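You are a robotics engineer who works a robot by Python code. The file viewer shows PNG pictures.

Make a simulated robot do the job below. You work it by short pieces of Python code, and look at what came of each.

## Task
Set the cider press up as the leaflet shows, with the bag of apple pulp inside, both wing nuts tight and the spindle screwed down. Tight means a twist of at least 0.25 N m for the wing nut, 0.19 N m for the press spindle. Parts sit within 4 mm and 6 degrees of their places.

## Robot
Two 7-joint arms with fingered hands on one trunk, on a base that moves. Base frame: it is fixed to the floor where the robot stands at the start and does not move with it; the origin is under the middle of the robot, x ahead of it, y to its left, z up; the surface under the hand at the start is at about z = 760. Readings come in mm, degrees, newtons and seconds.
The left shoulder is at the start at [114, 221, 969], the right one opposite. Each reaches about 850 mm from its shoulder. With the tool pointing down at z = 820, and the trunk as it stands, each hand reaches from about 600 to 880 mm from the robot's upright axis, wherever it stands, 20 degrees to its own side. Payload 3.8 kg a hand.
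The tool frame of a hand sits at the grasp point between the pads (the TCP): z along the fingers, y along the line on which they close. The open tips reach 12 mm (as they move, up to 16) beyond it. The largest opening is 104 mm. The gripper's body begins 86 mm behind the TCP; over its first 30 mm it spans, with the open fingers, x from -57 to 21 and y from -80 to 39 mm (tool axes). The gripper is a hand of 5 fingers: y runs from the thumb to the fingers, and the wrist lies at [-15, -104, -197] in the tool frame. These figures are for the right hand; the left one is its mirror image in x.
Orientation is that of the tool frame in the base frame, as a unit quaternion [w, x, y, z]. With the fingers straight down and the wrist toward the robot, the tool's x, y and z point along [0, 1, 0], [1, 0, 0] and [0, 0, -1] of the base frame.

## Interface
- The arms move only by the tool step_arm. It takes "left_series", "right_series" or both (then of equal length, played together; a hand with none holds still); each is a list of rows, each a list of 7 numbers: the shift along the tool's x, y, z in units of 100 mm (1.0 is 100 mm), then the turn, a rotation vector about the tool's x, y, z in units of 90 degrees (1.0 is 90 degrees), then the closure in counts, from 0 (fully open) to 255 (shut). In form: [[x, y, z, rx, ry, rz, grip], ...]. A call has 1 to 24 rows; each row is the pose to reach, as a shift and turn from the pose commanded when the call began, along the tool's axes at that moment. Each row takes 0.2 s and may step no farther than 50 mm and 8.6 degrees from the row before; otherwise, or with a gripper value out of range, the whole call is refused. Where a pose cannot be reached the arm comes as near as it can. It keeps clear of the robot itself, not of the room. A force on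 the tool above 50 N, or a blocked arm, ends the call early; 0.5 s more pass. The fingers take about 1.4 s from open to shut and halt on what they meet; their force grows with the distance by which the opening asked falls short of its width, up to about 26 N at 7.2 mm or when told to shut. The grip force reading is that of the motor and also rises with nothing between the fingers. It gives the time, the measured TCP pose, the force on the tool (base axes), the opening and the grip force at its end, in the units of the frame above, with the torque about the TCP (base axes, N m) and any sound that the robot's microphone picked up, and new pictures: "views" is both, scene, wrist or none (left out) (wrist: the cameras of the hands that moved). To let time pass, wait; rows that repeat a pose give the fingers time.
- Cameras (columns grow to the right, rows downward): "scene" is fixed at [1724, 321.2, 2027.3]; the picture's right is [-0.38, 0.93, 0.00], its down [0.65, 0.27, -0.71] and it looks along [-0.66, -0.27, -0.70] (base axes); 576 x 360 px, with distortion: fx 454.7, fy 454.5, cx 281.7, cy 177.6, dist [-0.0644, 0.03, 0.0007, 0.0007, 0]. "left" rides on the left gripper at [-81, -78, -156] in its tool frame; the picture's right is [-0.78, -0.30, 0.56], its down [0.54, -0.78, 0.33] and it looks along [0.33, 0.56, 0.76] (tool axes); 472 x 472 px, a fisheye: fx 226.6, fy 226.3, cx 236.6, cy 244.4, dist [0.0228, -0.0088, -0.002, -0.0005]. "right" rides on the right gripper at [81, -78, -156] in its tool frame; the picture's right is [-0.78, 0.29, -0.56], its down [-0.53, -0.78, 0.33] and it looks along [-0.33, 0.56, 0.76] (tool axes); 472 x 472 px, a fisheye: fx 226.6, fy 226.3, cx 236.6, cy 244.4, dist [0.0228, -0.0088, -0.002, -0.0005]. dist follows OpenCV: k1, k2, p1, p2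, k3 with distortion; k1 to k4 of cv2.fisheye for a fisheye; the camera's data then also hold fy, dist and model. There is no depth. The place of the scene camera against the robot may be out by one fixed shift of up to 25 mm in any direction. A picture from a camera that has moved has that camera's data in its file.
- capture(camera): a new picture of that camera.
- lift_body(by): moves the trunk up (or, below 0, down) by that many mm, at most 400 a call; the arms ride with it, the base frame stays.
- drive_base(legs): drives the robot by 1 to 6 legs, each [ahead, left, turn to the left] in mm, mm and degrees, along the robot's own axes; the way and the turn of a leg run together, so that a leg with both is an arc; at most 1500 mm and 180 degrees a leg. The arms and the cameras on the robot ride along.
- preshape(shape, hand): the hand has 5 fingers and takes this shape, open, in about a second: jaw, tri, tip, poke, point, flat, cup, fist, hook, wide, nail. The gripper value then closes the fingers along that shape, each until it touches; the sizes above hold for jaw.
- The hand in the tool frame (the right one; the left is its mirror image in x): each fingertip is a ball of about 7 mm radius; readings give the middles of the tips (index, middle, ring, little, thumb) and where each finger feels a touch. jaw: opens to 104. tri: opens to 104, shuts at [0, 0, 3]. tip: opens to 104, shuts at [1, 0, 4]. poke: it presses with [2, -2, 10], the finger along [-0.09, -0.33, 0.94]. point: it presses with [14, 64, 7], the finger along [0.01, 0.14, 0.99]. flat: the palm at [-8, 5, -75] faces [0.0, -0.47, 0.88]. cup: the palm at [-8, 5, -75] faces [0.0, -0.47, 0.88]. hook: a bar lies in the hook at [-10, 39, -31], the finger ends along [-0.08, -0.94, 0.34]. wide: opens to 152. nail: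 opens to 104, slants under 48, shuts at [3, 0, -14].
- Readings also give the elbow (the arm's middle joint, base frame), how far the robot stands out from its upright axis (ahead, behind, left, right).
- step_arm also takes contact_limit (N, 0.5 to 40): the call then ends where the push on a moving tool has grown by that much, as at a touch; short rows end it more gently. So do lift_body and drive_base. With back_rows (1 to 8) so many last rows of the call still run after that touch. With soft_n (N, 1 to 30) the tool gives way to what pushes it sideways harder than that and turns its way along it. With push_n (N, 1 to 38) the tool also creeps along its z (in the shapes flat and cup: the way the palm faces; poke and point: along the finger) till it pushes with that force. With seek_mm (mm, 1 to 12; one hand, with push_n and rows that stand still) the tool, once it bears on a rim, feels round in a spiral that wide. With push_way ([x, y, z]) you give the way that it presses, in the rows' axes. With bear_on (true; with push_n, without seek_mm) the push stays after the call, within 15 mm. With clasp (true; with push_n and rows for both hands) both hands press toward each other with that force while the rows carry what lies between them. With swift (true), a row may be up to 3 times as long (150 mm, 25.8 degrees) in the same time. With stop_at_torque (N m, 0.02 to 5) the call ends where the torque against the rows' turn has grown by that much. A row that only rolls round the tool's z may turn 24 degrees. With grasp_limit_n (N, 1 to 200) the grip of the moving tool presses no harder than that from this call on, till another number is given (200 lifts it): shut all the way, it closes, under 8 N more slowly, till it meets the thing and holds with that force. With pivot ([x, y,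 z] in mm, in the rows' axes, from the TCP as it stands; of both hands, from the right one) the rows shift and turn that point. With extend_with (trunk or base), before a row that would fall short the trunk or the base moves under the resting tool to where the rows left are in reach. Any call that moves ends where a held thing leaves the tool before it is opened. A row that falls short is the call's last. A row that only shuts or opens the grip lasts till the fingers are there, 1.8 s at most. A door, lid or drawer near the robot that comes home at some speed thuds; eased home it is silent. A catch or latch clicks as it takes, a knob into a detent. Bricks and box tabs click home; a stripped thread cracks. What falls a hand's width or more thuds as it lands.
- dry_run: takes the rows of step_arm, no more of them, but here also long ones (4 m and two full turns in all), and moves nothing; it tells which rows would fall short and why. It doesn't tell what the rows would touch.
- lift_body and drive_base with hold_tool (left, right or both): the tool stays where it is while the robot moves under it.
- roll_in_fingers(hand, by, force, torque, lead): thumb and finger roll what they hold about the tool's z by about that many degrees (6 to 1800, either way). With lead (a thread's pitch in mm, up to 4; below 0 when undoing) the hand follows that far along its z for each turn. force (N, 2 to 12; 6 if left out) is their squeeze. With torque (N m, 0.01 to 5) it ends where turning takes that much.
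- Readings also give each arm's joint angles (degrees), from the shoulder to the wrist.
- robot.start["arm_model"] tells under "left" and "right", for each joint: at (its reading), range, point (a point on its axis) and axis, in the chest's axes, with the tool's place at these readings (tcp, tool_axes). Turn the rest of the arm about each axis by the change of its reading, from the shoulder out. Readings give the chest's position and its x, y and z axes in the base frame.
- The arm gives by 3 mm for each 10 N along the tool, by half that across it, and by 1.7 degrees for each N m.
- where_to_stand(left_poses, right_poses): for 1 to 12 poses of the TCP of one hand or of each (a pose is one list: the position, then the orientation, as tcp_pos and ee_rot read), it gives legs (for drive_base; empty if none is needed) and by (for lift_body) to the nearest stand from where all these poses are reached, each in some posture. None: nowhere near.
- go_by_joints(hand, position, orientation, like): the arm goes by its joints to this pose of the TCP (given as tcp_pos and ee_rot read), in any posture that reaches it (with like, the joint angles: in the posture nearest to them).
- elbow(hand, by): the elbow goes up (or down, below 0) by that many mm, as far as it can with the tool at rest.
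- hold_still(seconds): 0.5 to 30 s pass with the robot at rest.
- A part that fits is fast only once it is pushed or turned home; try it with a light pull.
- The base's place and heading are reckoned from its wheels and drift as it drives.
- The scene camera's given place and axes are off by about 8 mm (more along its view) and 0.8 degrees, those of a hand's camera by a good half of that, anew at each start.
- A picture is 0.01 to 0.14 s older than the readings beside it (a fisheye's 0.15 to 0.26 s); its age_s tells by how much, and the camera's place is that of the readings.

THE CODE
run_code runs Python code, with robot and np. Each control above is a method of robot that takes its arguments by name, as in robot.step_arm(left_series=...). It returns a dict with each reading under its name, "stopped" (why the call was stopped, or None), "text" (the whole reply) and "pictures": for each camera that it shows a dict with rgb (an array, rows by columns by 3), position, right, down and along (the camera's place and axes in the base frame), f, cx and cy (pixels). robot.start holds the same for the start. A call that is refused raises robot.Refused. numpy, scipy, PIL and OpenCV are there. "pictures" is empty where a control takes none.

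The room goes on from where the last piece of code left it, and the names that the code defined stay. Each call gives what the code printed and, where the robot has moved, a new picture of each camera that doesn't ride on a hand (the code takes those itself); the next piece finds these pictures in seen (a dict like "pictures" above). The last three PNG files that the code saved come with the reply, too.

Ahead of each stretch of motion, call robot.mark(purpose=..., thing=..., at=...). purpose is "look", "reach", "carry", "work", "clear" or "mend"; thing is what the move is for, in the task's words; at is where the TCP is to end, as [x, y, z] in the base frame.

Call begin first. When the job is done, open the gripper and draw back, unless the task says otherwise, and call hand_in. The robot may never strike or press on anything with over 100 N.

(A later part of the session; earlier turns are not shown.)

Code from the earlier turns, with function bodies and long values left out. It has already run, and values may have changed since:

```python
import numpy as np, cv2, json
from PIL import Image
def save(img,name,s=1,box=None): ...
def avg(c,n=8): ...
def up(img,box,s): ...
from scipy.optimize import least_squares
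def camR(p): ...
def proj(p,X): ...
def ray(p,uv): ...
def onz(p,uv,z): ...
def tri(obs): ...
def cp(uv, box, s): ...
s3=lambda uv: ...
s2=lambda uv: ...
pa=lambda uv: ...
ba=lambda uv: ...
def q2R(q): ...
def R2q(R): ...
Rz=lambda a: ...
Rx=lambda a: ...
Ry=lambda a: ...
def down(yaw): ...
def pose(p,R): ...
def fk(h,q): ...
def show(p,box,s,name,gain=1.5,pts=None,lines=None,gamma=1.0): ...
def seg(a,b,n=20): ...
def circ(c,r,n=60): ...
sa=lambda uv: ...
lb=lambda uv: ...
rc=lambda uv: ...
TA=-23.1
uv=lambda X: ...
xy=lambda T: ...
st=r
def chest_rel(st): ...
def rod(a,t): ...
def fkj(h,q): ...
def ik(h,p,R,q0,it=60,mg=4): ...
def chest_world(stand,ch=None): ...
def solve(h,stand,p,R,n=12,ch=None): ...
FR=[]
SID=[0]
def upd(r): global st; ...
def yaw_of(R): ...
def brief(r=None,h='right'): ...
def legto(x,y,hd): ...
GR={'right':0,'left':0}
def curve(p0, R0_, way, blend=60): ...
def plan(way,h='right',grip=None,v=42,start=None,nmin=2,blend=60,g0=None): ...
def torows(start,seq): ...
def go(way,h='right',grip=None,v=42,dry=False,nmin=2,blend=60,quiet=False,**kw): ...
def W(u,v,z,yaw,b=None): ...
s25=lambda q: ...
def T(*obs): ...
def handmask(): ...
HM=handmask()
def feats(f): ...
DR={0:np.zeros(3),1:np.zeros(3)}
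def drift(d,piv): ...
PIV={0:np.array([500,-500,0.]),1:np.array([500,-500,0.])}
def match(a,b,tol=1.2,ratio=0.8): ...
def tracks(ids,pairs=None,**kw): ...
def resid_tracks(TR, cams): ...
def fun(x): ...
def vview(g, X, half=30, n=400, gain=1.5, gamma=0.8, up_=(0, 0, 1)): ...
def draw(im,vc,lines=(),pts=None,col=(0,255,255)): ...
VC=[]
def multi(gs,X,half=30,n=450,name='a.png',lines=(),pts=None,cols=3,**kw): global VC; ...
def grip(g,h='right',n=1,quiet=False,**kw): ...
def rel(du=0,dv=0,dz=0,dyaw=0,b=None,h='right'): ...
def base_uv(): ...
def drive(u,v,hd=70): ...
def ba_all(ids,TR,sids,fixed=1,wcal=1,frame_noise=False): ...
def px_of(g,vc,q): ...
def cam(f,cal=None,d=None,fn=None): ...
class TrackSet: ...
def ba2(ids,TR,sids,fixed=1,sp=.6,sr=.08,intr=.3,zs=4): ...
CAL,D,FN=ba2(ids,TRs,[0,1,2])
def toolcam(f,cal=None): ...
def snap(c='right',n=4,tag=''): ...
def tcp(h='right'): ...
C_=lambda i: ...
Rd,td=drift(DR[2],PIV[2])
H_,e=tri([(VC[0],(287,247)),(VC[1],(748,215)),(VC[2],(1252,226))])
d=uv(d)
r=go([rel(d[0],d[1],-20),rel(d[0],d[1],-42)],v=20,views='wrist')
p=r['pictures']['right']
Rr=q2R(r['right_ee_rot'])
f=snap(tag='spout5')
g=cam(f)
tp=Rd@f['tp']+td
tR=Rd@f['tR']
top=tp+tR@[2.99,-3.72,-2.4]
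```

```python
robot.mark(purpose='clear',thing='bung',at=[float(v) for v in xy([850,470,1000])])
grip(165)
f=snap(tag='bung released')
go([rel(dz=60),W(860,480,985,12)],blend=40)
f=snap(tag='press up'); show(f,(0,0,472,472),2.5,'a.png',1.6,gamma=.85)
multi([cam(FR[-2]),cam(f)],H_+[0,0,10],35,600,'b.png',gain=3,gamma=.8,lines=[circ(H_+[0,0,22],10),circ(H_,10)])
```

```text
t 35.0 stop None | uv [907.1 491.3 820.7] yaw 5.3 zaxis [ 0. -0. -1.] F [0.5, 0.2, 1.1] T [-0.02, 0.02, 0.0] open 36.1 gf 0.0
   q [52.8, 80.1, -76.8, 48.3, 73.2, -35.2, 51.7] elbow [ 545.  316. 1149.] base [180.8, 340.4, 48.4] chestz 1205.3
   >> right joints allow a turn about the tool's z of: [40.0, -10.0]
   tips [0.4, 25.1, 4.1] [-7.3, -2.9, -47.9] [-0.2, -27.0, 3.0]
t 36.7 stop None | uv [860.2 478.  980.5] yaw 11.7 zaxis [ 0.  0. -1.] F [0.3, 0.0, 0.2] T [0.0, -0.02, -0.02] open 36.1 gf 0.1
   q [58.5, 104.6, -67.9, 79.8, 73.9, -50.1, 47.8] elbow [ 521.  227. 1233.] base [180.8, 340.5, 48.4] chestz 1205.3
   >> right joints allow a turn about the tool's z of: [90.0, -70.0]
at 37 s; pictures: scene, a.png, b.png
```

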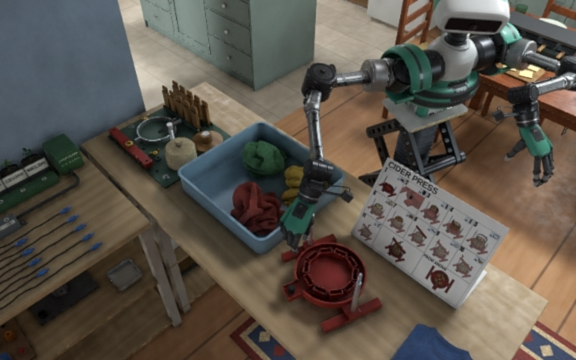

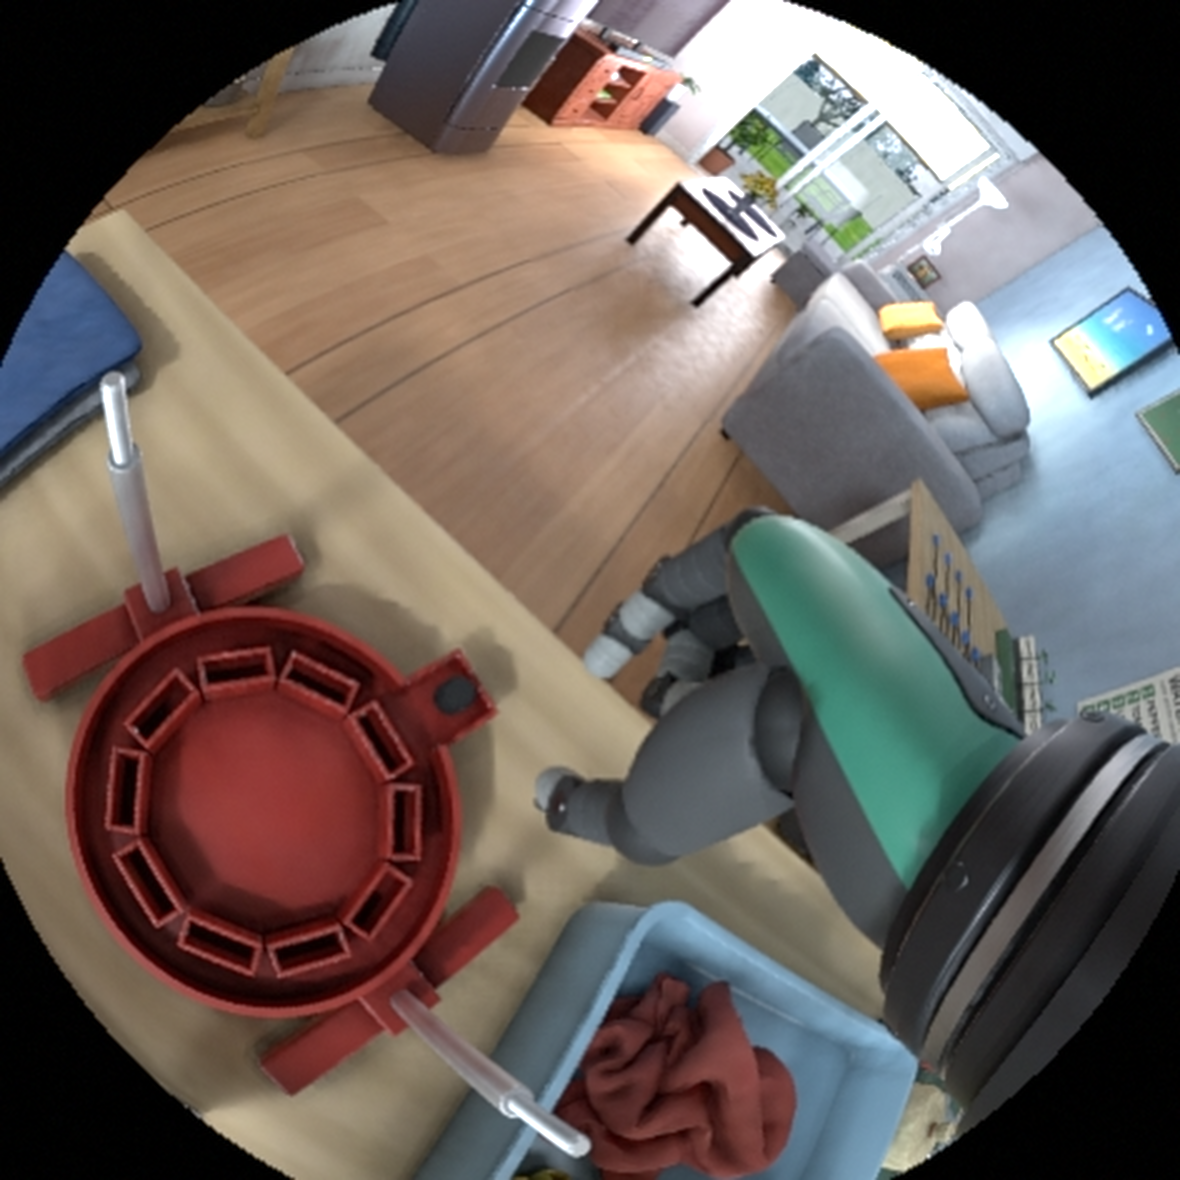

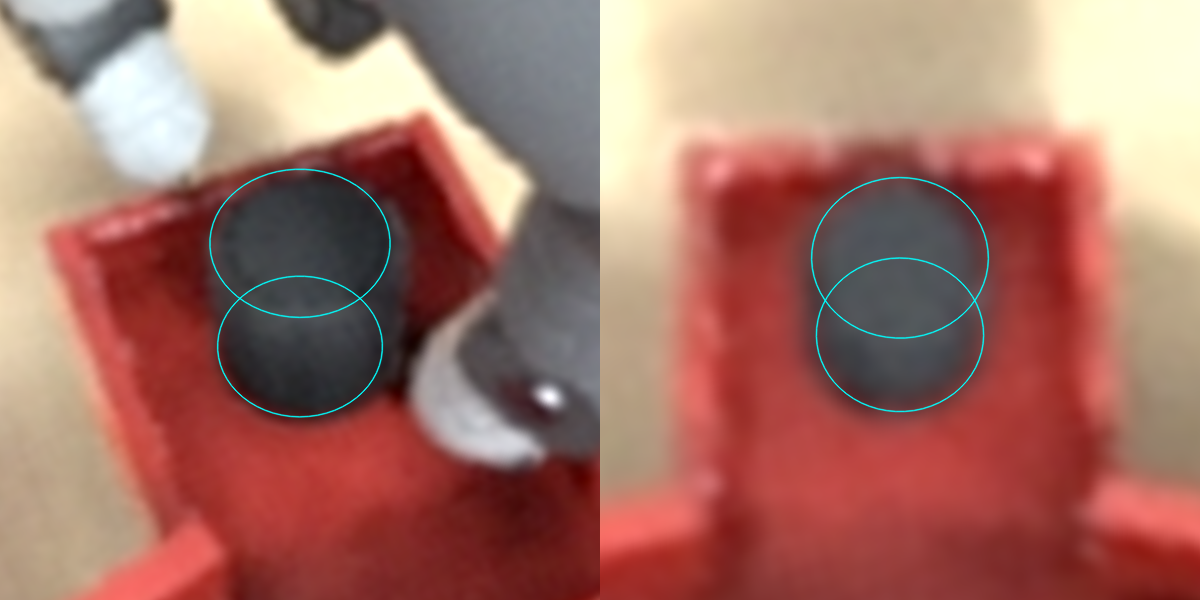

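```python
def plane(g,c,z,half,s,gain=2,gamma=.8,yaw=TA):
    n=int(2*half*s); jj,ii=np.meshgrid(np.arange(n),np.arange(n))
    # image up = +u (or yaw direction), image left = +v
    P_=np.c_[(n/2-.5-ii.ravel())/s,(n/2-.5-jj.ravel())/s,np.zeros(n*n)]@Rz(yaw).T+[c[0],c[1],z]
    m=proj(g,P_).astype(np.float32).reshape(n,n,2); im=cv2.remap(g['f32'],m[...,0],m[...,1],cv2.INTER_CUBIC)
    return np.clip(255*(np.clip(im,0,255)/255*gain)**gamma,0,255).astype(np.uint8)
print([(f['i'],f['tag'],f['sid']) for f in FR])
c=xy([776,520,0])
Image.fromarray(np.hstack([plane(C_(i),c,812,150,2.6) for i in (10,17)])).save('a.png')
```

```text
[(0, 'start', 0), (1, 'start', 0), (2, '', 1), (3, '', 1), (4, '', 1), (5, '', 1), (6, 'bung open', 1), (7, 'bung held', 1), (8, 'bung lifted', 1), (9, 'mat high', 1), (10, 'press high', 2), (11, 'spout1', 2), (12, 'spout2', 2), (13, 'spout2b', 2), (14, 'spout3', 2), (15, 'spout4', 2), (16, 'spout5', 2), (17, 'bung released', 2), (18, 'press up', 2)]
at 37 s; pictures: a.png
```

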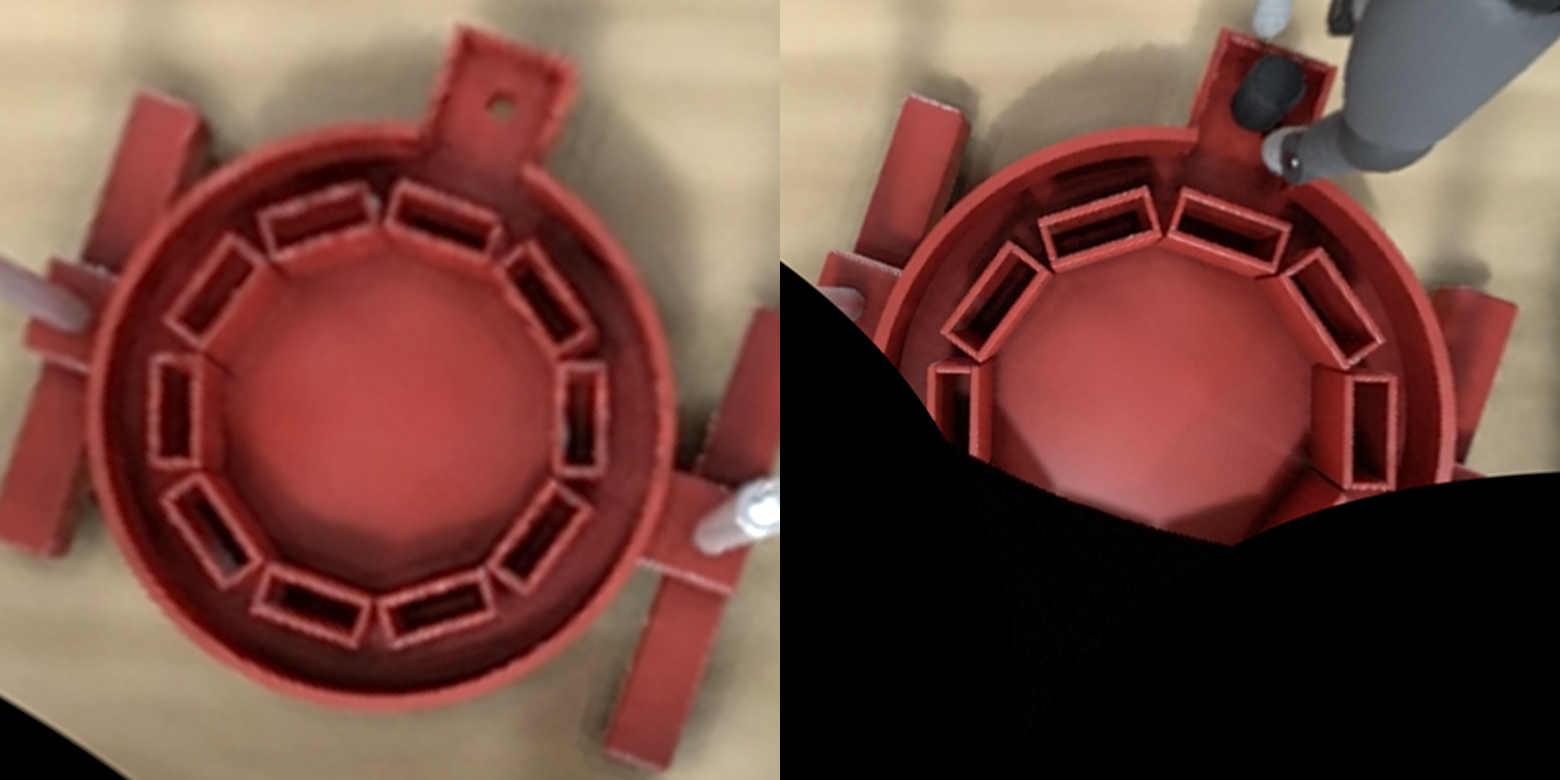

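```python
from scipy.ndimage import map_coordinates, gaussian_filter
def ridgeimg(f):
    if 'rid' not in f:
        I=f['f32'][...,0]*0.6+f['f32'][...,1]*0.4
        f['rid']=gaussian_filter(I,.4)
        im=f['f32']; f['red']=(im[...,0]>1.45*im[...,1]+2)
    return f['rid']
def sock_pts(m,ks=range(10),n=7):
    # m: cx,cy,yaw,z,Rs,a,b  -> points and tangents on the rim centre lines
    Pp=[];Tt=[];K=[]
    for k in ks:
        R=Rz(m[2]+36*k); c=np.array([m[0],m[1],m[3]])
        for sgn in(-1,1):
            for t in np.linspace(-.75,.75,n): Pp.append(c+R@[m[4]+sgn*m[6],t*m[5],0]); Tt.append(R[:,1]); K.append(k)
            for t in(-.3,0,.3): Pp.append(c+R@[m[4]+t*m[6],sgn*m[5],0]); Tt.append(R[:,0]); K.append(k)
    return np.array(Pp),np.array(Tt),np.array(K)
def find_ridge(g,Pp,Tt,rad=2.,w=1.4,mask=HM,thr=3):
    I=ridgeimg(FR[g['i']]); q=proj(g,Pp); t=proj(g,Pp+Tt)-q; t/=np.linalg.norm(t,axis=1)[:,None]; nn=np.c_[-t[:,1],t[:,0]]
    s=np.arange(-rad,rad+.01,.1)
    def samp(off):
        X=q[:,None,:]+nn[:,None,:]*(s+off)[None,:,None]
        return sum(map_coordinates(I,[X[...,1]+d*t[:,1:2],X[...,0]+d*t[:,0:1]],order=3,prefilter=True,mode='nearest') for d in(-.8,0,.8))/3
    I0=samp(0); sc=I0-.5*(samp(-w)+samp(w)); j=sc.argmax(1); v=sc.max(1)
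    qi=np.clip(np.round(q).astype(int),0,471)
    ok=(j>0)&(j<len(s)-1)&(v>thr)&(mask[qi[:,1],qi[:,0]]>0)&(q.min(1)>3)&(q.max(1)<468)&FR[g['i']]['red'][qi[:,1],qi[:,0]]
    return q+nn*s[j][:,None],nn,ok
PM=np.array([*xy([772,523,0])[:2],TA-19,825,76,19,7.])
def fit_press(idl,m0,rads=(3,2,1.5)):
    m=m0.copy()
    for rad in rads:
        obs=[]
        for i in idl:
            Pp,Tt,K=sock_pts(m); g=C_(i); q,nn,ok=find_ridge(g,Pp,Tt,rad); obs.append((g,q,nn,ok))
        def fun(x):
            Pp,_,_=sock_pts(x); return np.concatenate([((proj(g,Pp)-q)*nn).sum(1)[ok] for g,q,nn,ok in obs])
        sol=least_squares(fun,m,loss='cauchy',f_scale=.3); m=sol.x; print(rad,uv([m[0],m[1],0])[:2],m[2]-TA,m[3:],len(sol.fun),np.median(np.abs(sol.fun)))
    return m
def sock_lines(m,ks=range(10),z=None):
    L=[]
    for k in ks:
        R=Rz(m[2]+36*k); c=np.array([m[0],m[1],m[3] if z is None else z]); cs=[c+R@[m[4]+a*m[6],b*m[5],0] for a,b in((-1,-1),(-1,1),(1,1),(1,-1),(-1,-1))]
        L.append(np.vstack([seg(cs[i],cs[i+1],4) for i in range(4)]))
    return L
# initial guess from two views
best=None
for z in (820,824,828,832):
    m=PM.copy(); m[3]=z
    k=(C_(10)['position'][2]-z)/(C_(10)['position'][2]-812); c0=C_(10)['position']; cc=xy([776-(415-390)/2.6,520+(390-378)/2.6,812]); cc=c0+(cc-c0)*k; m[:2]=cc[:2]; m[4]=78.3*k
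    print('z',z); m=fit_press([10,11,13,18],m,(2.5,1.5))
    if z==828: PM=m
show(C_(18),(15,140,215,470),4,'a.png',2,lines=sock_lines(PM),gamma=.8)
```

```text
z 820
2.5 [764.89 524.13] -19.008339494928045 [816.23  77.53  19.95   7.9 ] 716 0.24527668061710128
1.5 [764.87 524.16] -19.015576633622523 [816.01  77.59  19.98   7.95] 755 0.23581104124291685
z 824
2.5 [764.87 524.08] -18.986769622623065 [816.56  77.46  19.96   7.9 ] 605 0.26414388318206017
1.5 [764.86 524.16] -19.01550866751873 [815.94  77.6   19.99   7.95] 755 0.24471973652468954
z 828
2.5 [764.8  523.74] -18.996309257689745 [817.98  76.97  19.87   7.94] 469 0.30267946348600877
1.5 [764.85 524.15] -19.009811599719058 [816.04  77.55  19.98   7.96] 742 0.23643555778370917
z 832
2.5 [764.59 522.68] -19.07891319557408 [821.59  76.1   19.77   7.91] 418 0.24659312697537777
1.5 [764.91 523.95] -19.03424519754477 [817.16  77.12  19.97   8.01] 556 0.2692893297087901
at 37 s; pictures: a.png
```

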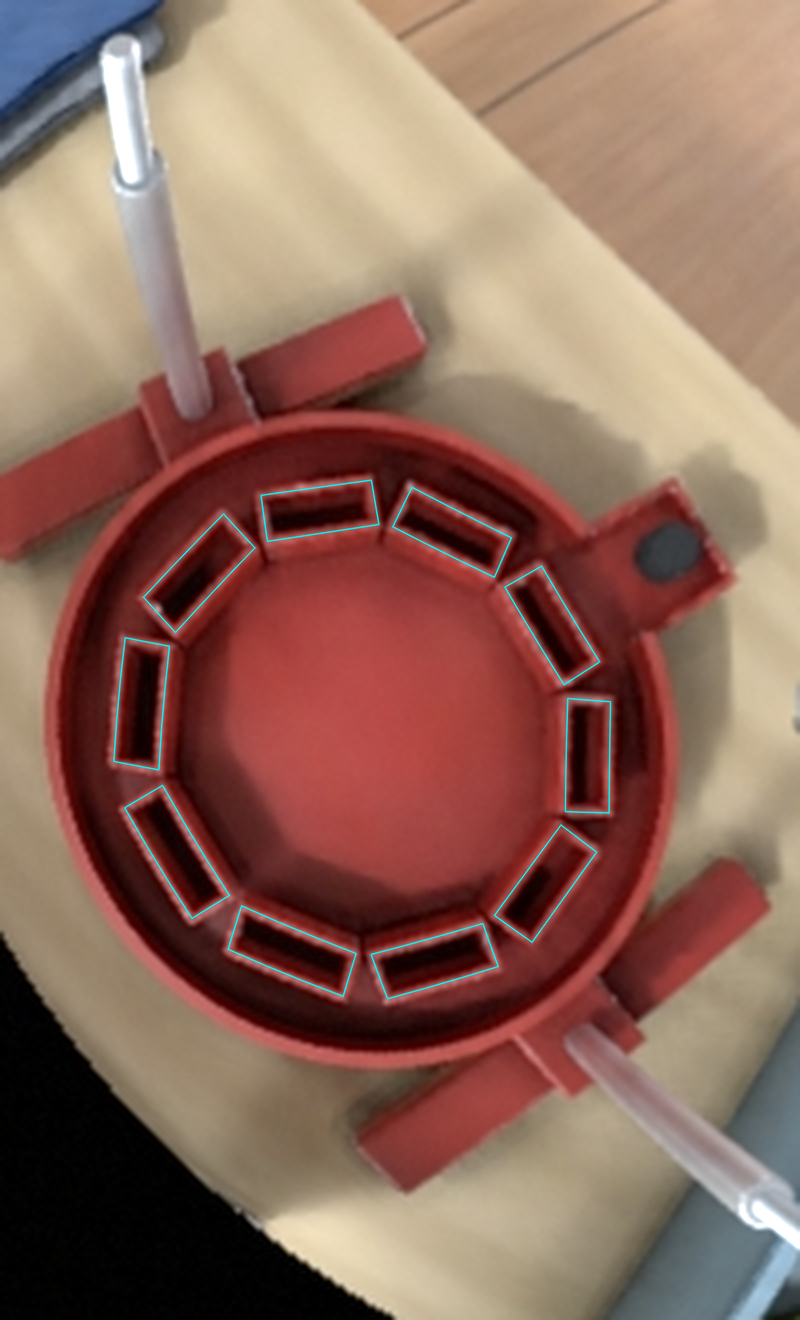

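```python
PM=fit_press([10,11,13,18],PM,(1.5,1.2))
def bases_true(sid=None):
    sid=SID[0] if sid is None else sid
    return drift(DR[sid],PIV[sid])
def w2r(p,R=None):   # map (world of stand 1) -> reported frame at the present stand
    Rd,td=bases_true(); q=Rd.T@(np.array(p)-td)
    return q if R is None else (q,Rd.T@R)
def r2w(p,R=None):
    Rd,td=bases_true(); q=Rd@np.array(p)+td
    return q if R is None else (q,Rd@R)
def W(u,v,z,yaw,b=None): return w2r(xy([u,v,z]),down(yaw+TA))+(() if b is None else (b,))
def where():
    p,R=r2w(*tcp()); return np.r_[uv(p),yaw_of(R)-TA]
def drive(u,v,hd=70):
    Rd,td=bases_true(); t=w2r(xy([u,v,0])); s0=SID[0]
    upd(robot.drive_base(legs=[legto(t[0],t[1],hd+TA-DR[s0][2])])); SID[0]+=1
    p,_=tcp(); s=SID[0]; PIV[s]=np.array([p[0],p[1],0]); DR[s]=np.r_[(Rd@PIV[s]+td-PIV[s])[:2],DR[s0][2]]; brief(); print('base',base_uv(),'sid',s)
def mark(purpose,thing,u,v,z): robot.mark(purpose=purpose,thing=thing,at=[round(float(a),1) for a in w2r(xy([u,v,z]))])
mark('reach','stave',600,-560,890)
drive(-80,-370)
f=snap(tag='mat arrive'); show(f,(0,0,472,472),2.5,'a.png',1.6,gamma=.85)
```

```text
1.5 [764.87 524.16] -19.017037451116636 [815.97  77.6   19.98   7.95] 755 0.24400565402827046
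1.2 [764.86 524.16] -19.011872552451422 [815.97  77.59  19.98   7.95] 752 0.21307980450732422
t 41.0 stop None | uv [ 752.  -298.8  975.4] yaw 10.2 zaxis [ 0. -0. -1.] F [1.2, -0.6, -0.4] T [-0.05, 0.01, -0.01] open 36.1 gf 0.1
   q [58.6, 104.5, -67.9, 79.8, 74.1, -50.2, 47.7] elbow [ 403. -544. 1234.] base [-216.1, -310.1, 46.7] chestz 1199.4
base [ -77.11 -370.02   69.8 ] sid 3
at 41 s; pictures: scene, a.png
```

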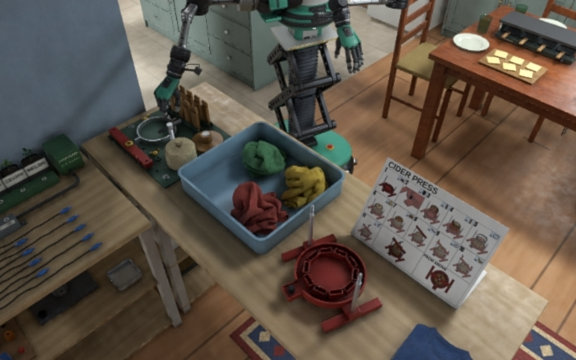

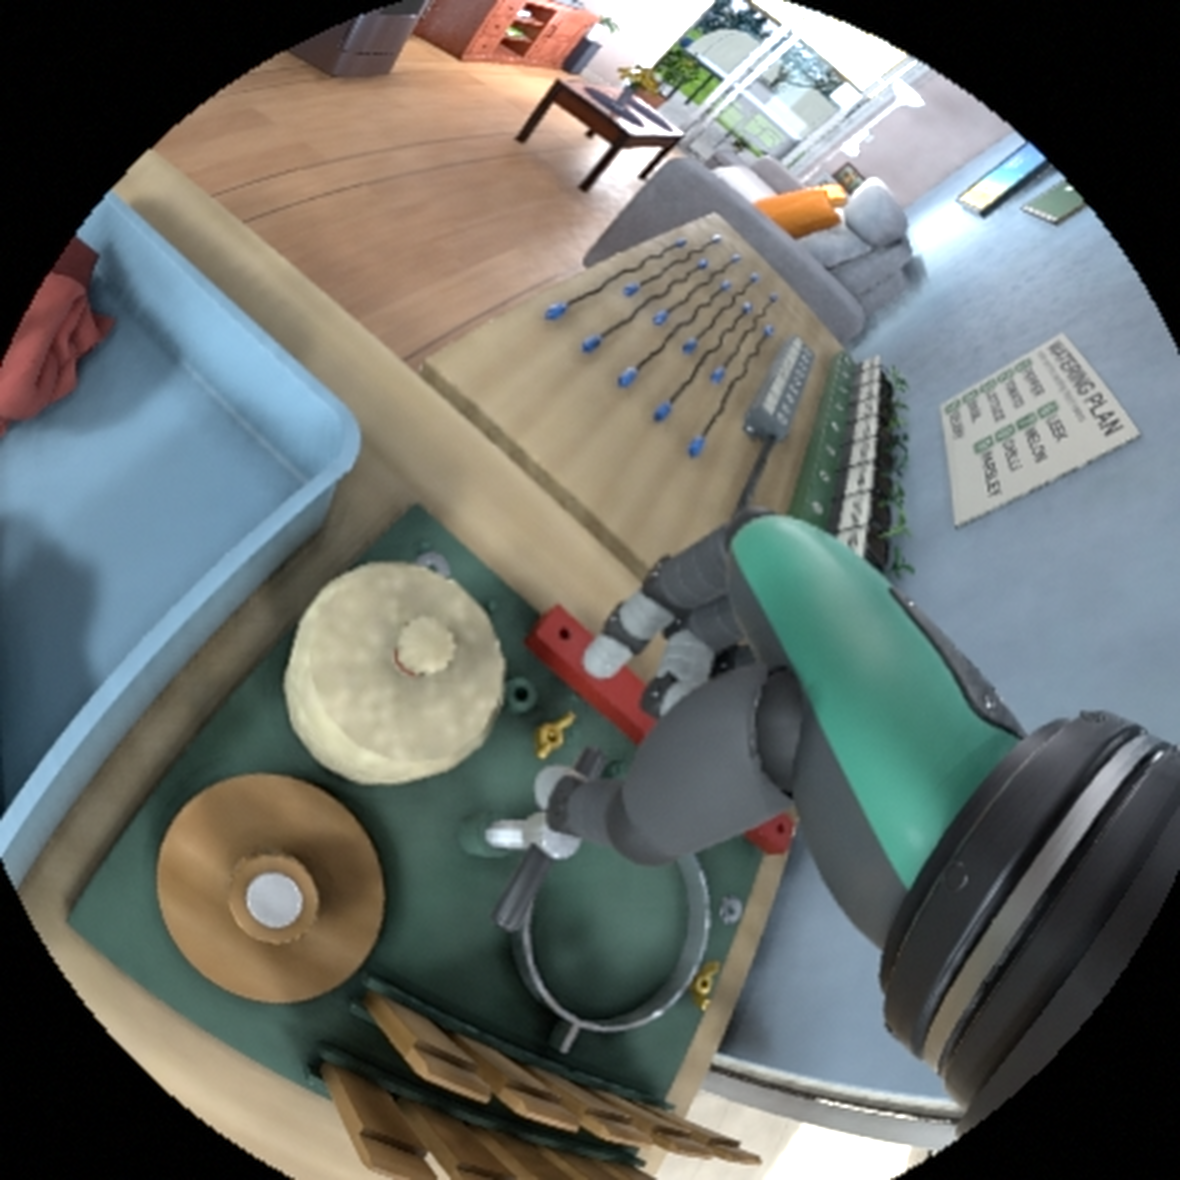

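```python
def C_(i): return cam(FR[i],fn=FN.get(i))
MAP={}
def build_map(idl,pairs=None,tol=.35):
    global cam
    par={}
    def find(x):
        while par.setdefault(x,x)!=x: x=par[x]
        return x
    cams={a:C_(a) for a in idl}
    for a,b in (pairs or [(a,b) for a in idl for b in idl if a<b]):
        if np.linalg.norm(cams[a]['position']-cams[b]['position'])<25: continue
        key=(a,b)
        if key not in MCACHE:
            ka,da=feats(FR[a]);kb,db=feats(FR[b]); A,B=cams[a],cams[b]
            ra,rb=ray(A,ka),ray(B,kb); t=B['position']-A['position']; t/=np.linalg.norm(t)
            n=np.cross(ra,t); n/=np.linalg.norm(n,axis=1)[:,None]
            D=np.sqrt(np.maximum(2-2*da@db.T,0)); D=np.where((np.degrees(np.abs(n@rb.T))<tol)&((ra@t)[:,None]>(rb@t)[None,:]),D,9)
            j=D.argmin(1); i=np.arange(len(ka)); Ds=np.partition(D,1,axis=1)
            m=(Ds[:,0]<0.36)&(Ds[:,0]<.75*Ds[:,1])&(D.argmin(0)[j]==i); MCACHE[key]=list(zip(i[m],j[m]))
        for i,j in MCACHE[key]: par[find((a,i))]=find((b,j))
    G={}
    for x in list(par): G.setdefault(find(x),[]).append(x)
    G=[g for g in G.values() if len(set(a for a,_ in g))==len(g)]
    TR=[[(a,FR[a]['kp'][i]) for a,i in g] for g in G]; ts=TrackSet(TR); r,X=ts.res(cams)
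    worst=np.zeros(len(G)); np.maximum.at(worst,ts.ti,np.linalg.norm(r,axis=1))
    keep=[k for k in range(len(G)) if worst[k]<.7 and X[k][2]>-100 and np.linalg.norm(X[k])<9000 and min(np.linalg.norm(X[k]-cams[a]['position']) for a,_ in G[k])>120]
    MAP['X']=np.array([X[k] for k in keep for _ in G[k]]); MAP['des']=np.array([FR[a]['des'][i] for k in keep for a,i in G[k]]); MAP['id']=np.array([k for k in keep for _ in G[k]])
    MAP['o']=np.array([cams[a]['position'] for k in keep for a,i in G[k]]); MAP['TR']=[TR[k] for k in keep]
    print('map points',len(keep))
MCACHE={}
def locate(f,rad=18,set_stand=True,verbose=True):
    k,d=feats(f); s=f['sid']; x=np.r_[DR[s],np.zeros(6)]
    for it,rd in enumerate((rad,3)):
        g=cam(f,d=x[:3],fn=x[3:]); q=proj(g,MAP['X']); v=MAP['X']-g['position']; dist=np.linalg.norm(v,axis=1); v0=MAP['X']-MAP['o']
        vis=((v@g['along'])/dist>.42)&((v*v0).sum(1)/dist/np.linalg.norm(v0,axis=1)>.88); idx=np.where(vis)[0]
        D=np.sqrt(np.maximum(2-2*d@MAP['des'][idx].T,0)); near=(np.abs(k[:,0:1]-q[idx,0])<rd)&(np.abs(k[:,1:2]-q[idx,1])<rd)
        D=np.where(near,D,9); j=D.argmin(1); m=D.min(1)<.33; Xs=MAP['X'][idx[j[m]]]; ks=k[m]; ds=dist[idx[j[m]]]
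        sig=np.r_[([30,30,2] if set_stand else [.01,.01,.001]),.7,.7,.7,.1,.1,.1]; x0=np.r_[DR[s],np.zeros(6)]
        wt=np.where(ds<1000,1,.4)[:,None]
        for sc in ((3,1,.35) if it==0 else (.35,)):
            def fun(x):
                r=(proj(cam(f,d=x[:3],fn=x[3:]),Xs)-ks)/sc; n2=(r**2).sum(1,keepdims=True); r=r*np.sqrt(2*np.log1p(n2/2)/np.maximum(n2,1e-12))*wt
                return np.r_[r.ravel(),(x-x0)/sig]
            x=least_squares(fun,x,x_scale=np.minimum(sig,1)).x
    e=np.linalg.norm(proj(cam(f,d=x[:3],fn=x[3:]),Xs)-ks,axis=1)
    if set_stand: DR[s]=x[:3].copy()
    FN[f['i']]=x[3:].copy()
    if verbose: print('frame',f['i'],'inl',(e<1).sum(),'near',((e<1)&(ds<700)).sum(),'med',round(float(np.median(e[e<1.5])),2),'drift',x[:3],'fn',x[3:])
    return C_(f['i'])
KEY=[0,2,3,4,5,8,9,10,11,12]
build_map(KEY)
for i in (13,18): locate(FR[i],set_stand=False)
g=locate(FR[19])
multi([C_(i) for i in (0,2,3,19)],xy([600,-440,840]),150,700,'a.png',gain=2.5,cols=2)
```

```text
map points 1992
frame 13 inl 498 near 124 med 0.17 drift [-14.59  -8.03  -0.21] fn [-0.13  0.18  0.5  -0.04 -0.07  0.02]
frame 18 inl 251 near 21 med 0.35 drift [-14.59  -8.03  -0.21] fn [ 0.28 -0.04 -0.17 -0.1  -0.06 -0.24]
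frame 19 inl 336 near 10 med 0.38 drift [-8.63 -3.93 -0.51] fn [ 0.    0.   -0.43  0.15 -0.01 -0.  ]
at 41 s; pictures: a.png
```

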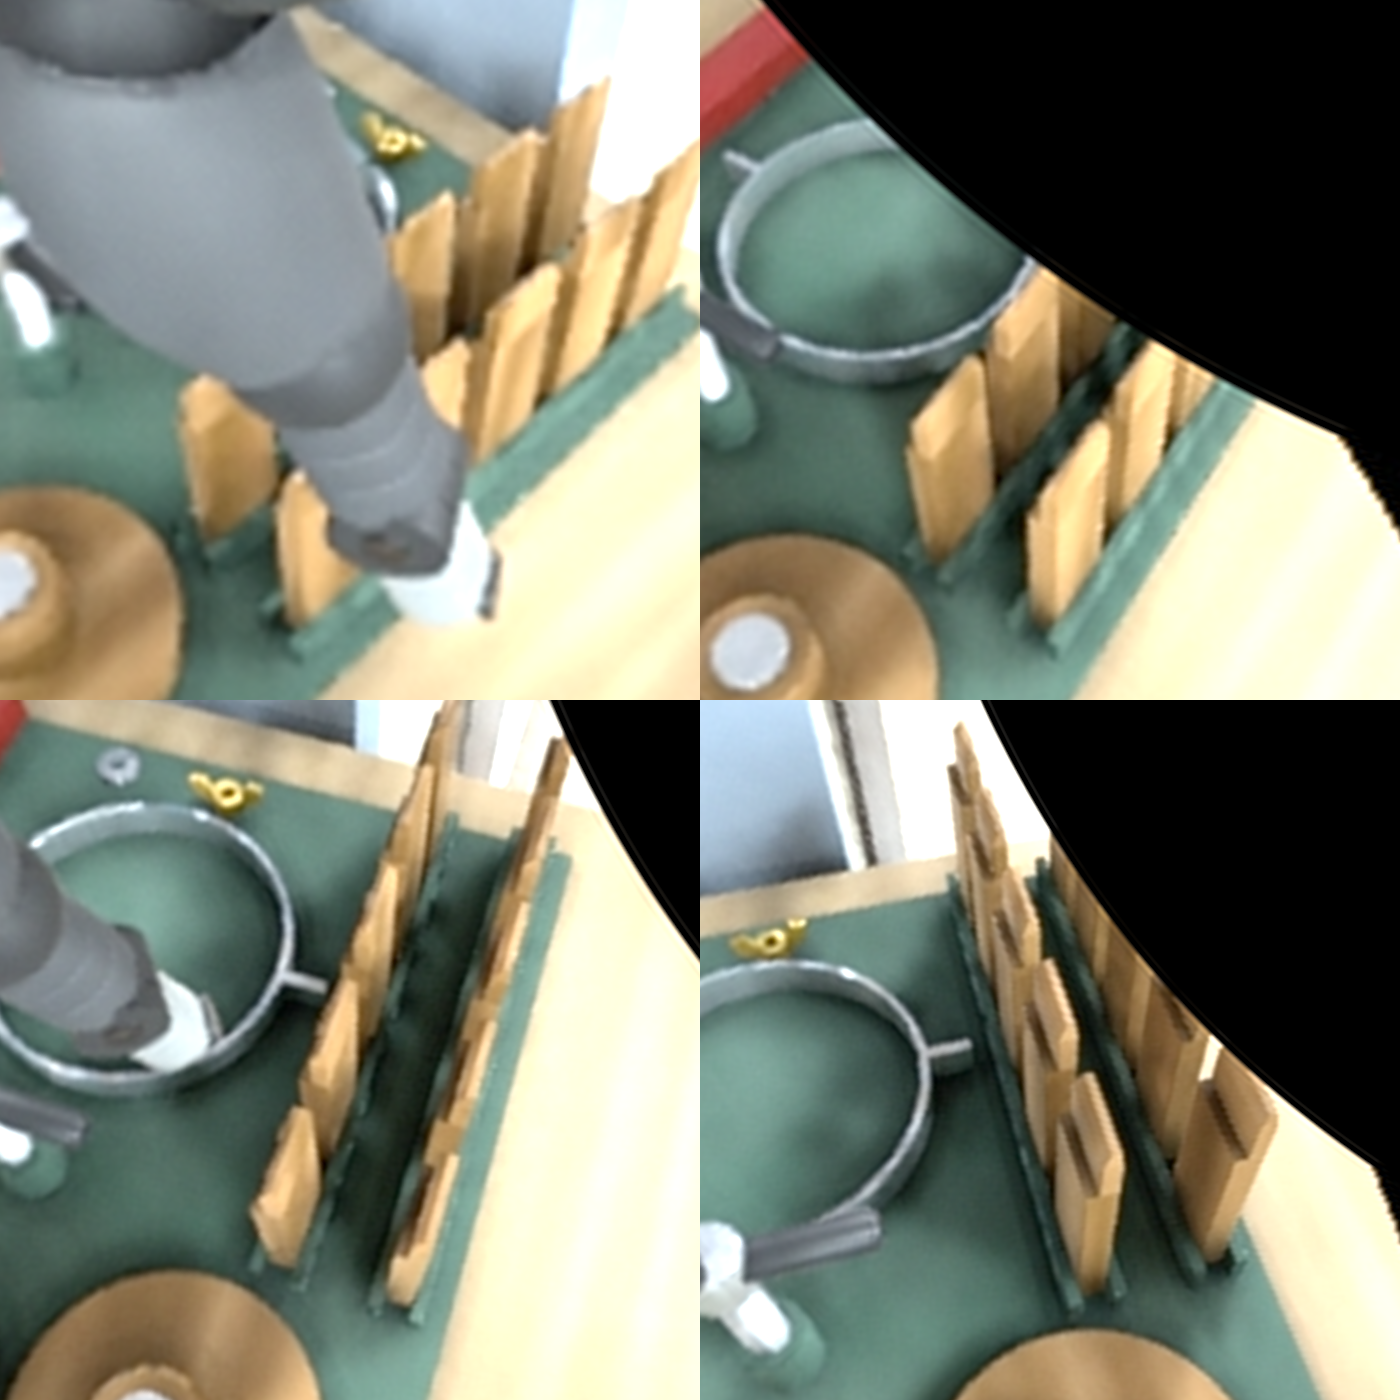

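```python
upd(robot.preshape(shape='tri',hand='right')); GR['right']=0; print(st['right_fingertips'],st['right_opening'])
go([W(610,-470,1000,5),W(600,-590,950,0),W(600,-590,875,0)],dry=True)
go([W(610,-480,985,5)],grip=160); print(st['right_fingertips'])
f=snap(tag='rack1'); g=locate(f,set_stand=False); show(f,(0,0,472,472),2.5,'a.png',1.6,gamma=.85)
multi([g],xy([580,-470,840]),160,1100,'b.png',gain=2.5)
```

```text
[[8.2, 59.2, 2.6], [-9.3, 54.9, 6.1], [-24.9, -7.3, -54.7], [-36.3, -8.0, -61.8], [0.6, -58.9, 2.2]] 98.1
11 rows: right hand would fall short: row 7, 8 (row 7: joint 2 at its end (1 is at the shoulder); short by 20.0 mm and 1.0 degrees; another posture of the arm reaches the last pose; with extend_with the robot looks for a place from which the rows are in reach)
right fingertips at the last pose, as now bent (base frame): [[388.0, -792.0, 877.0], [378.0, -807.0, 876.0], [315.0, -797.0, 935.0], [310.0, -807.0, 942.0], [276.0, -754.0, 878.0]]
t 44.6 stop None | uv [ 619.1 -474.2  989.7] yaw 5.5 zaxis [-0.  0. -1.] F [-0.2, 0.6, 0.7] T [0.0, 0.0, -0.02] open 38.8 gf 0.2
   q [62.0, 145.0, -86.9, 115.3, 77.3, -35.8, 52.1] elbow [ 259. -654. 1318.] base [-216.0, -310.1, 46.7] chestz 1201.2
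   >> right joints allow a turn about the tool's z of: [140.0, -190.0]
[[8.3, 27.4, 3.7], [-8.7, 26.6, 3.7], [-24.9, -7.3, -54.7], [-36.3, -8.0, -61.8], [0.0, -27.8, 2.8]]
frame 20 inl 115 near 1 med 0.49 drift [-8.63 -3.93 -0.51] fn [0.35 0.04 0.01 0.07 0.02 0.07]
at 45 s; pictures: scene, a.png, b.png
```

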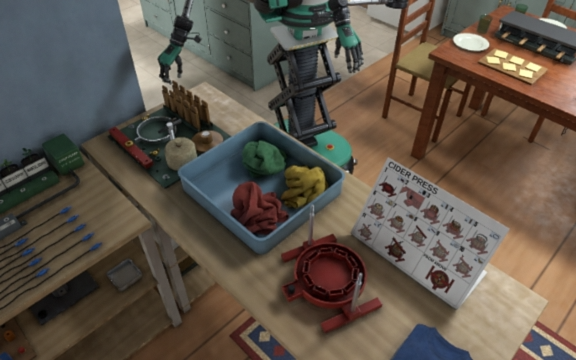

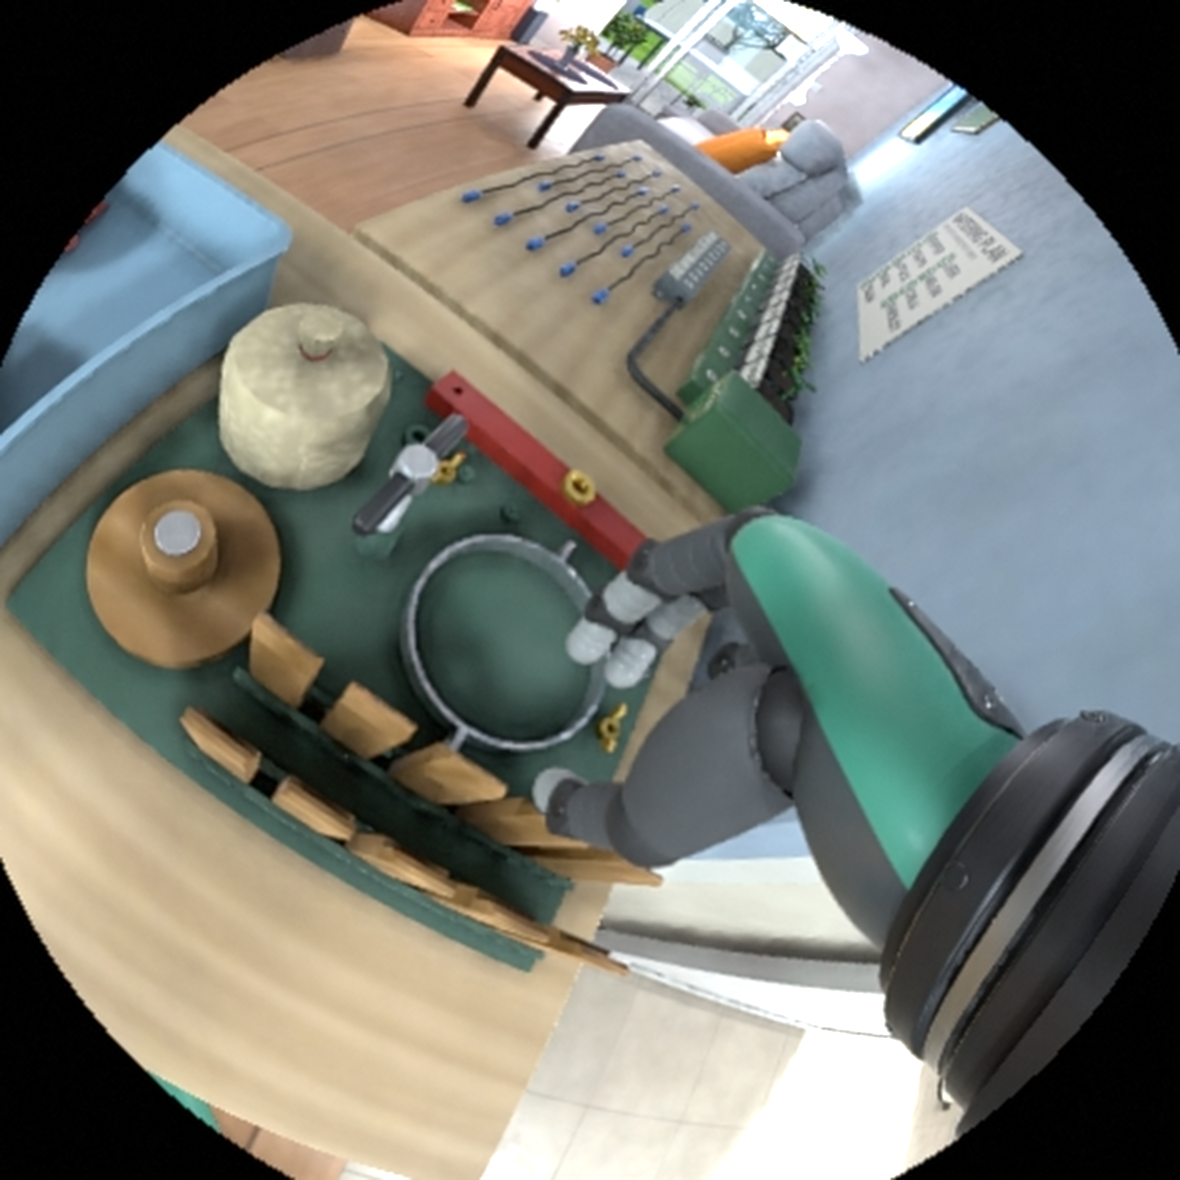

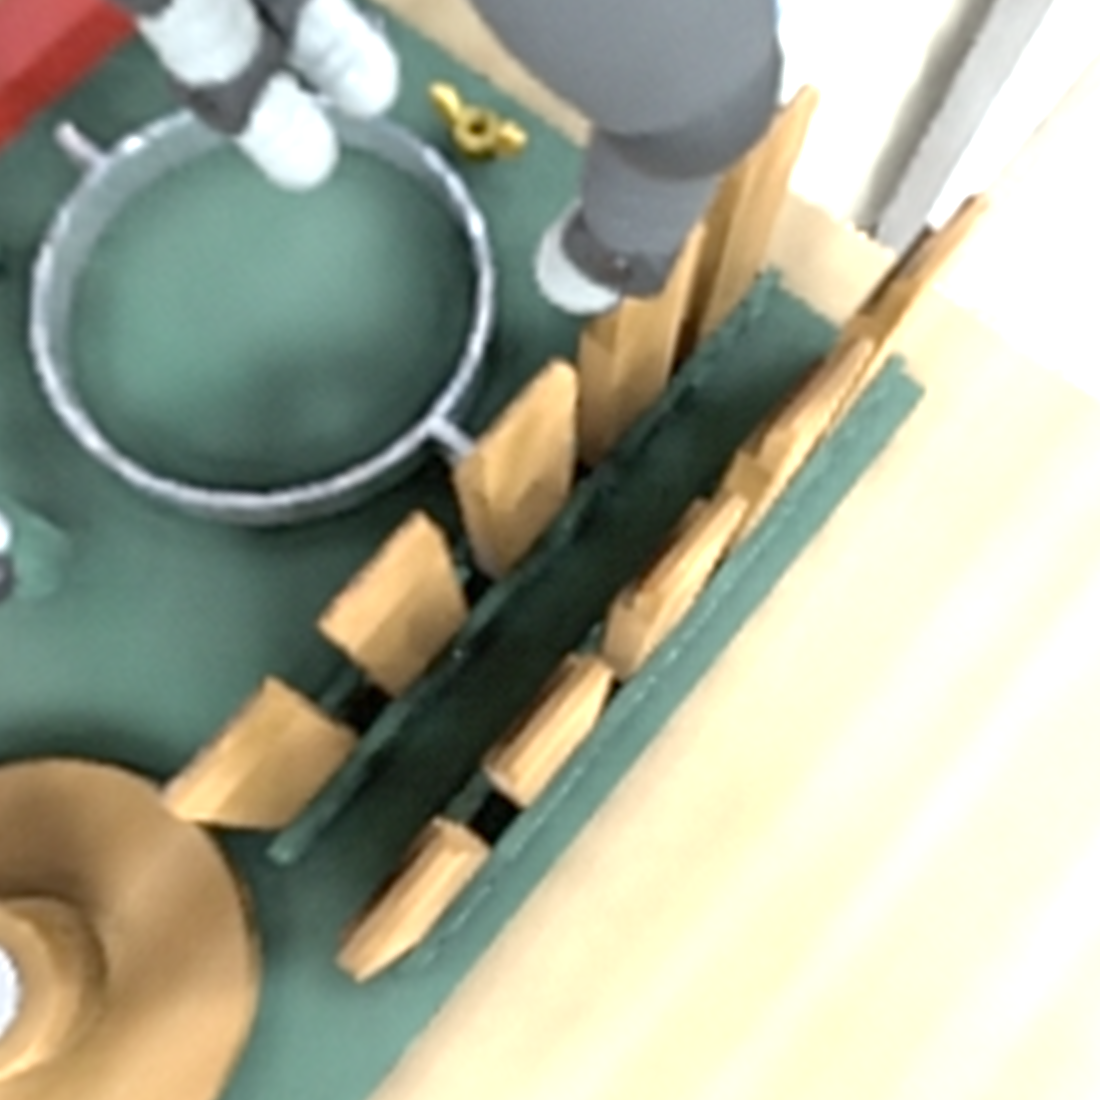

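```python
multi([C_(i) for i in (19,20,2,3)],xy([595,-395,850]),75,700,'a.png',gain=2.8,cols=2)
```

```text
at 45 s; pictures: a.png
```

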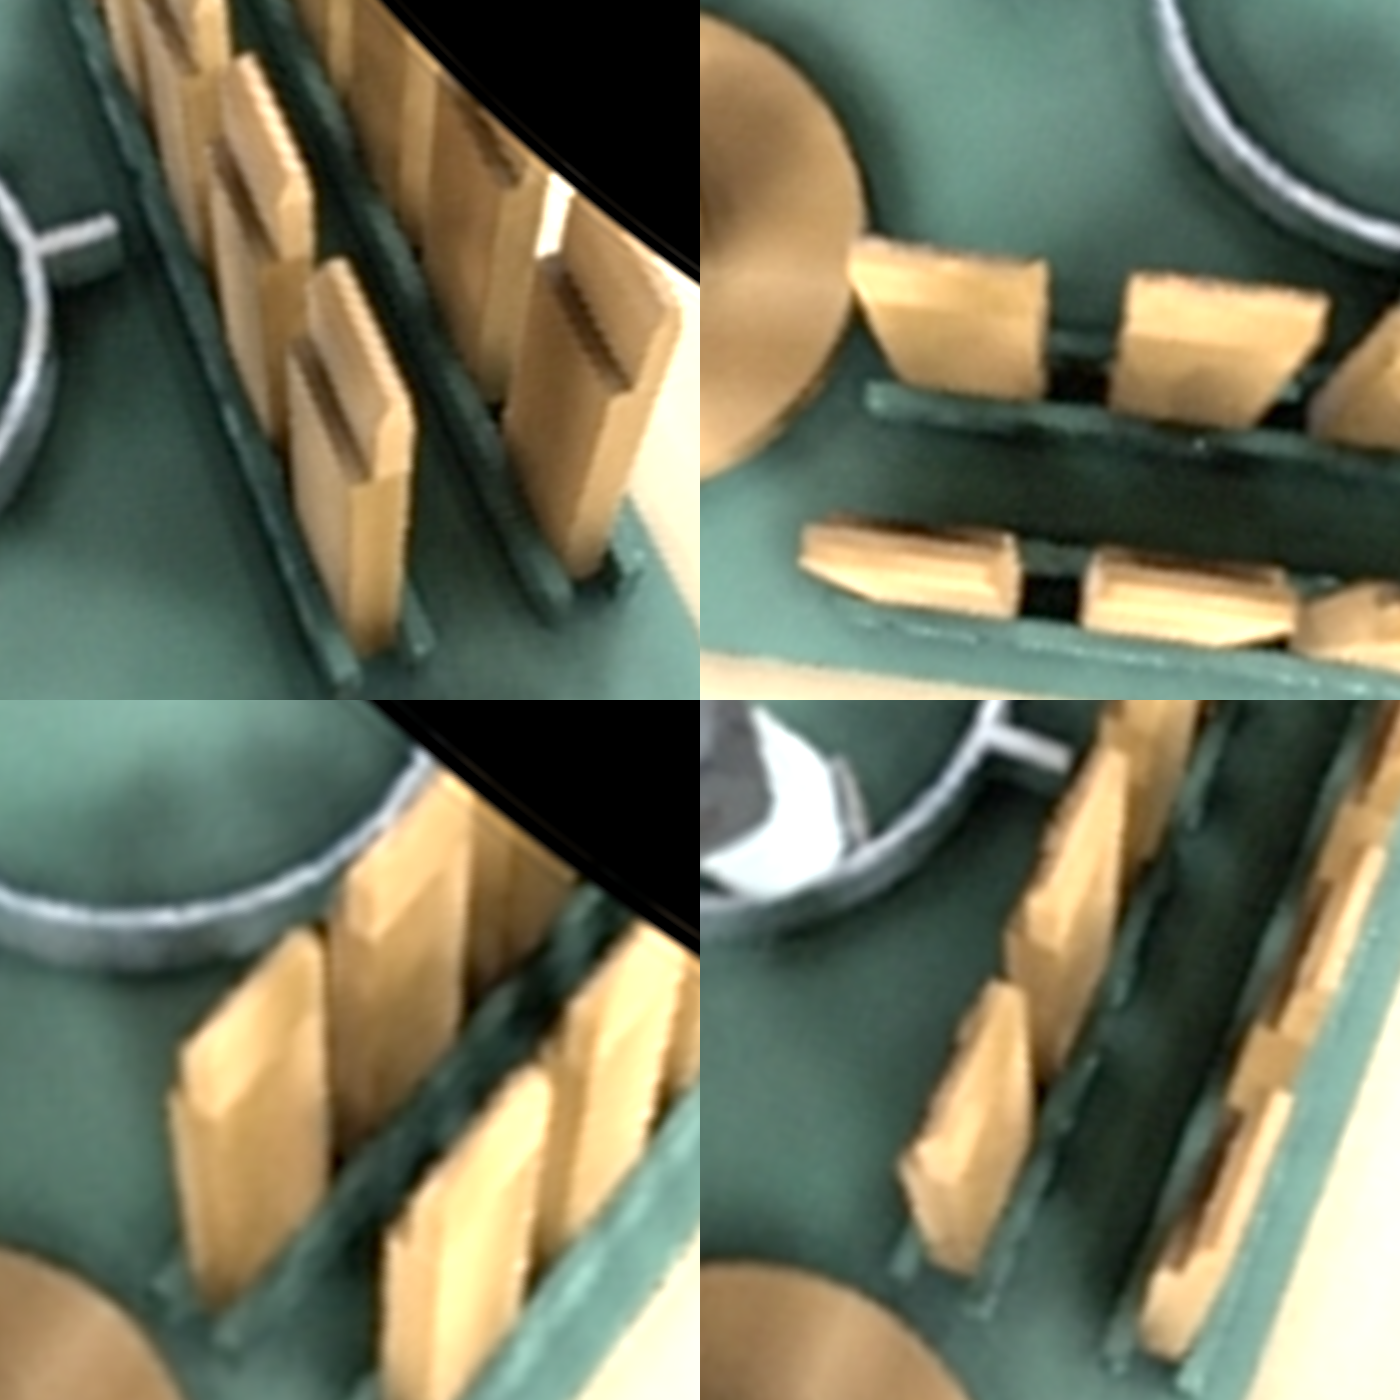

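```python
print('TL',T((VC[0],(398,405)),(VC[1],(855,245)),(VC[2],(192,1045))))
print('TR',T((VC[0],(340,260)),(VC[1],(1043,265)),(VC[2],(305,930)),(VC[3],(1005,985))))
print('ledge',T((VC[0],(352,482)),(VC[2],(173,1090)),(VC[3],(900,1160))))
print('bottom',T((VC[0],(377,652)),(VC[2],(215,1305)),(VC[3],(958,1275))))
print('2nd TL',T((VC[0],(296,182)),(VC[1],(1132,275)),(VC[2],(352,878))))
print('2nd TR',T((VC[0],(246,58)),(VC[1],(1325,298)),(VC[3],(1113,750))))
print('near TL',T((VC[0],(676,300)),(VC[1],(803,548)),(VC[2],(424,1192))))
print('near TR',T((VC[1],(1013,565)),(VC[2],(535,1068)),(VC[3],(1278,1092))))
```

```text
TL (array([ 601.1, -356.6,  893.8]), array([0.9, 1.8, 2.4]))
TR (array([ 601.1, -390.9,  893. ]), array([2.5, 2.1, 1.5, 1.3]))
ledge (array([ 609.9, -355.5,  872. ]), array([0.5, 0.5, 0.9]))
bottom (array([ 603.4, -353.4,  781.4]), array([1.1, 1.1, 1.1]))
2nd TL (array([ 601.5, -408.4,  893.3]), array([1.4, 1.3, 2.5]))
2nd TR (array([ 600.7, -444.6,  893.2]), array([1.7, 1. , 1. ]))
near TL (array([ 545.7, -357. ,  896. ]), array([1.1, 2.9, 3.6]))
near TR (array([ 547.4, -393.6,  887. ]), array([2.1, 2.2, 1.4]))
at 45 s; pictures: none, as the robot has not moved
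```

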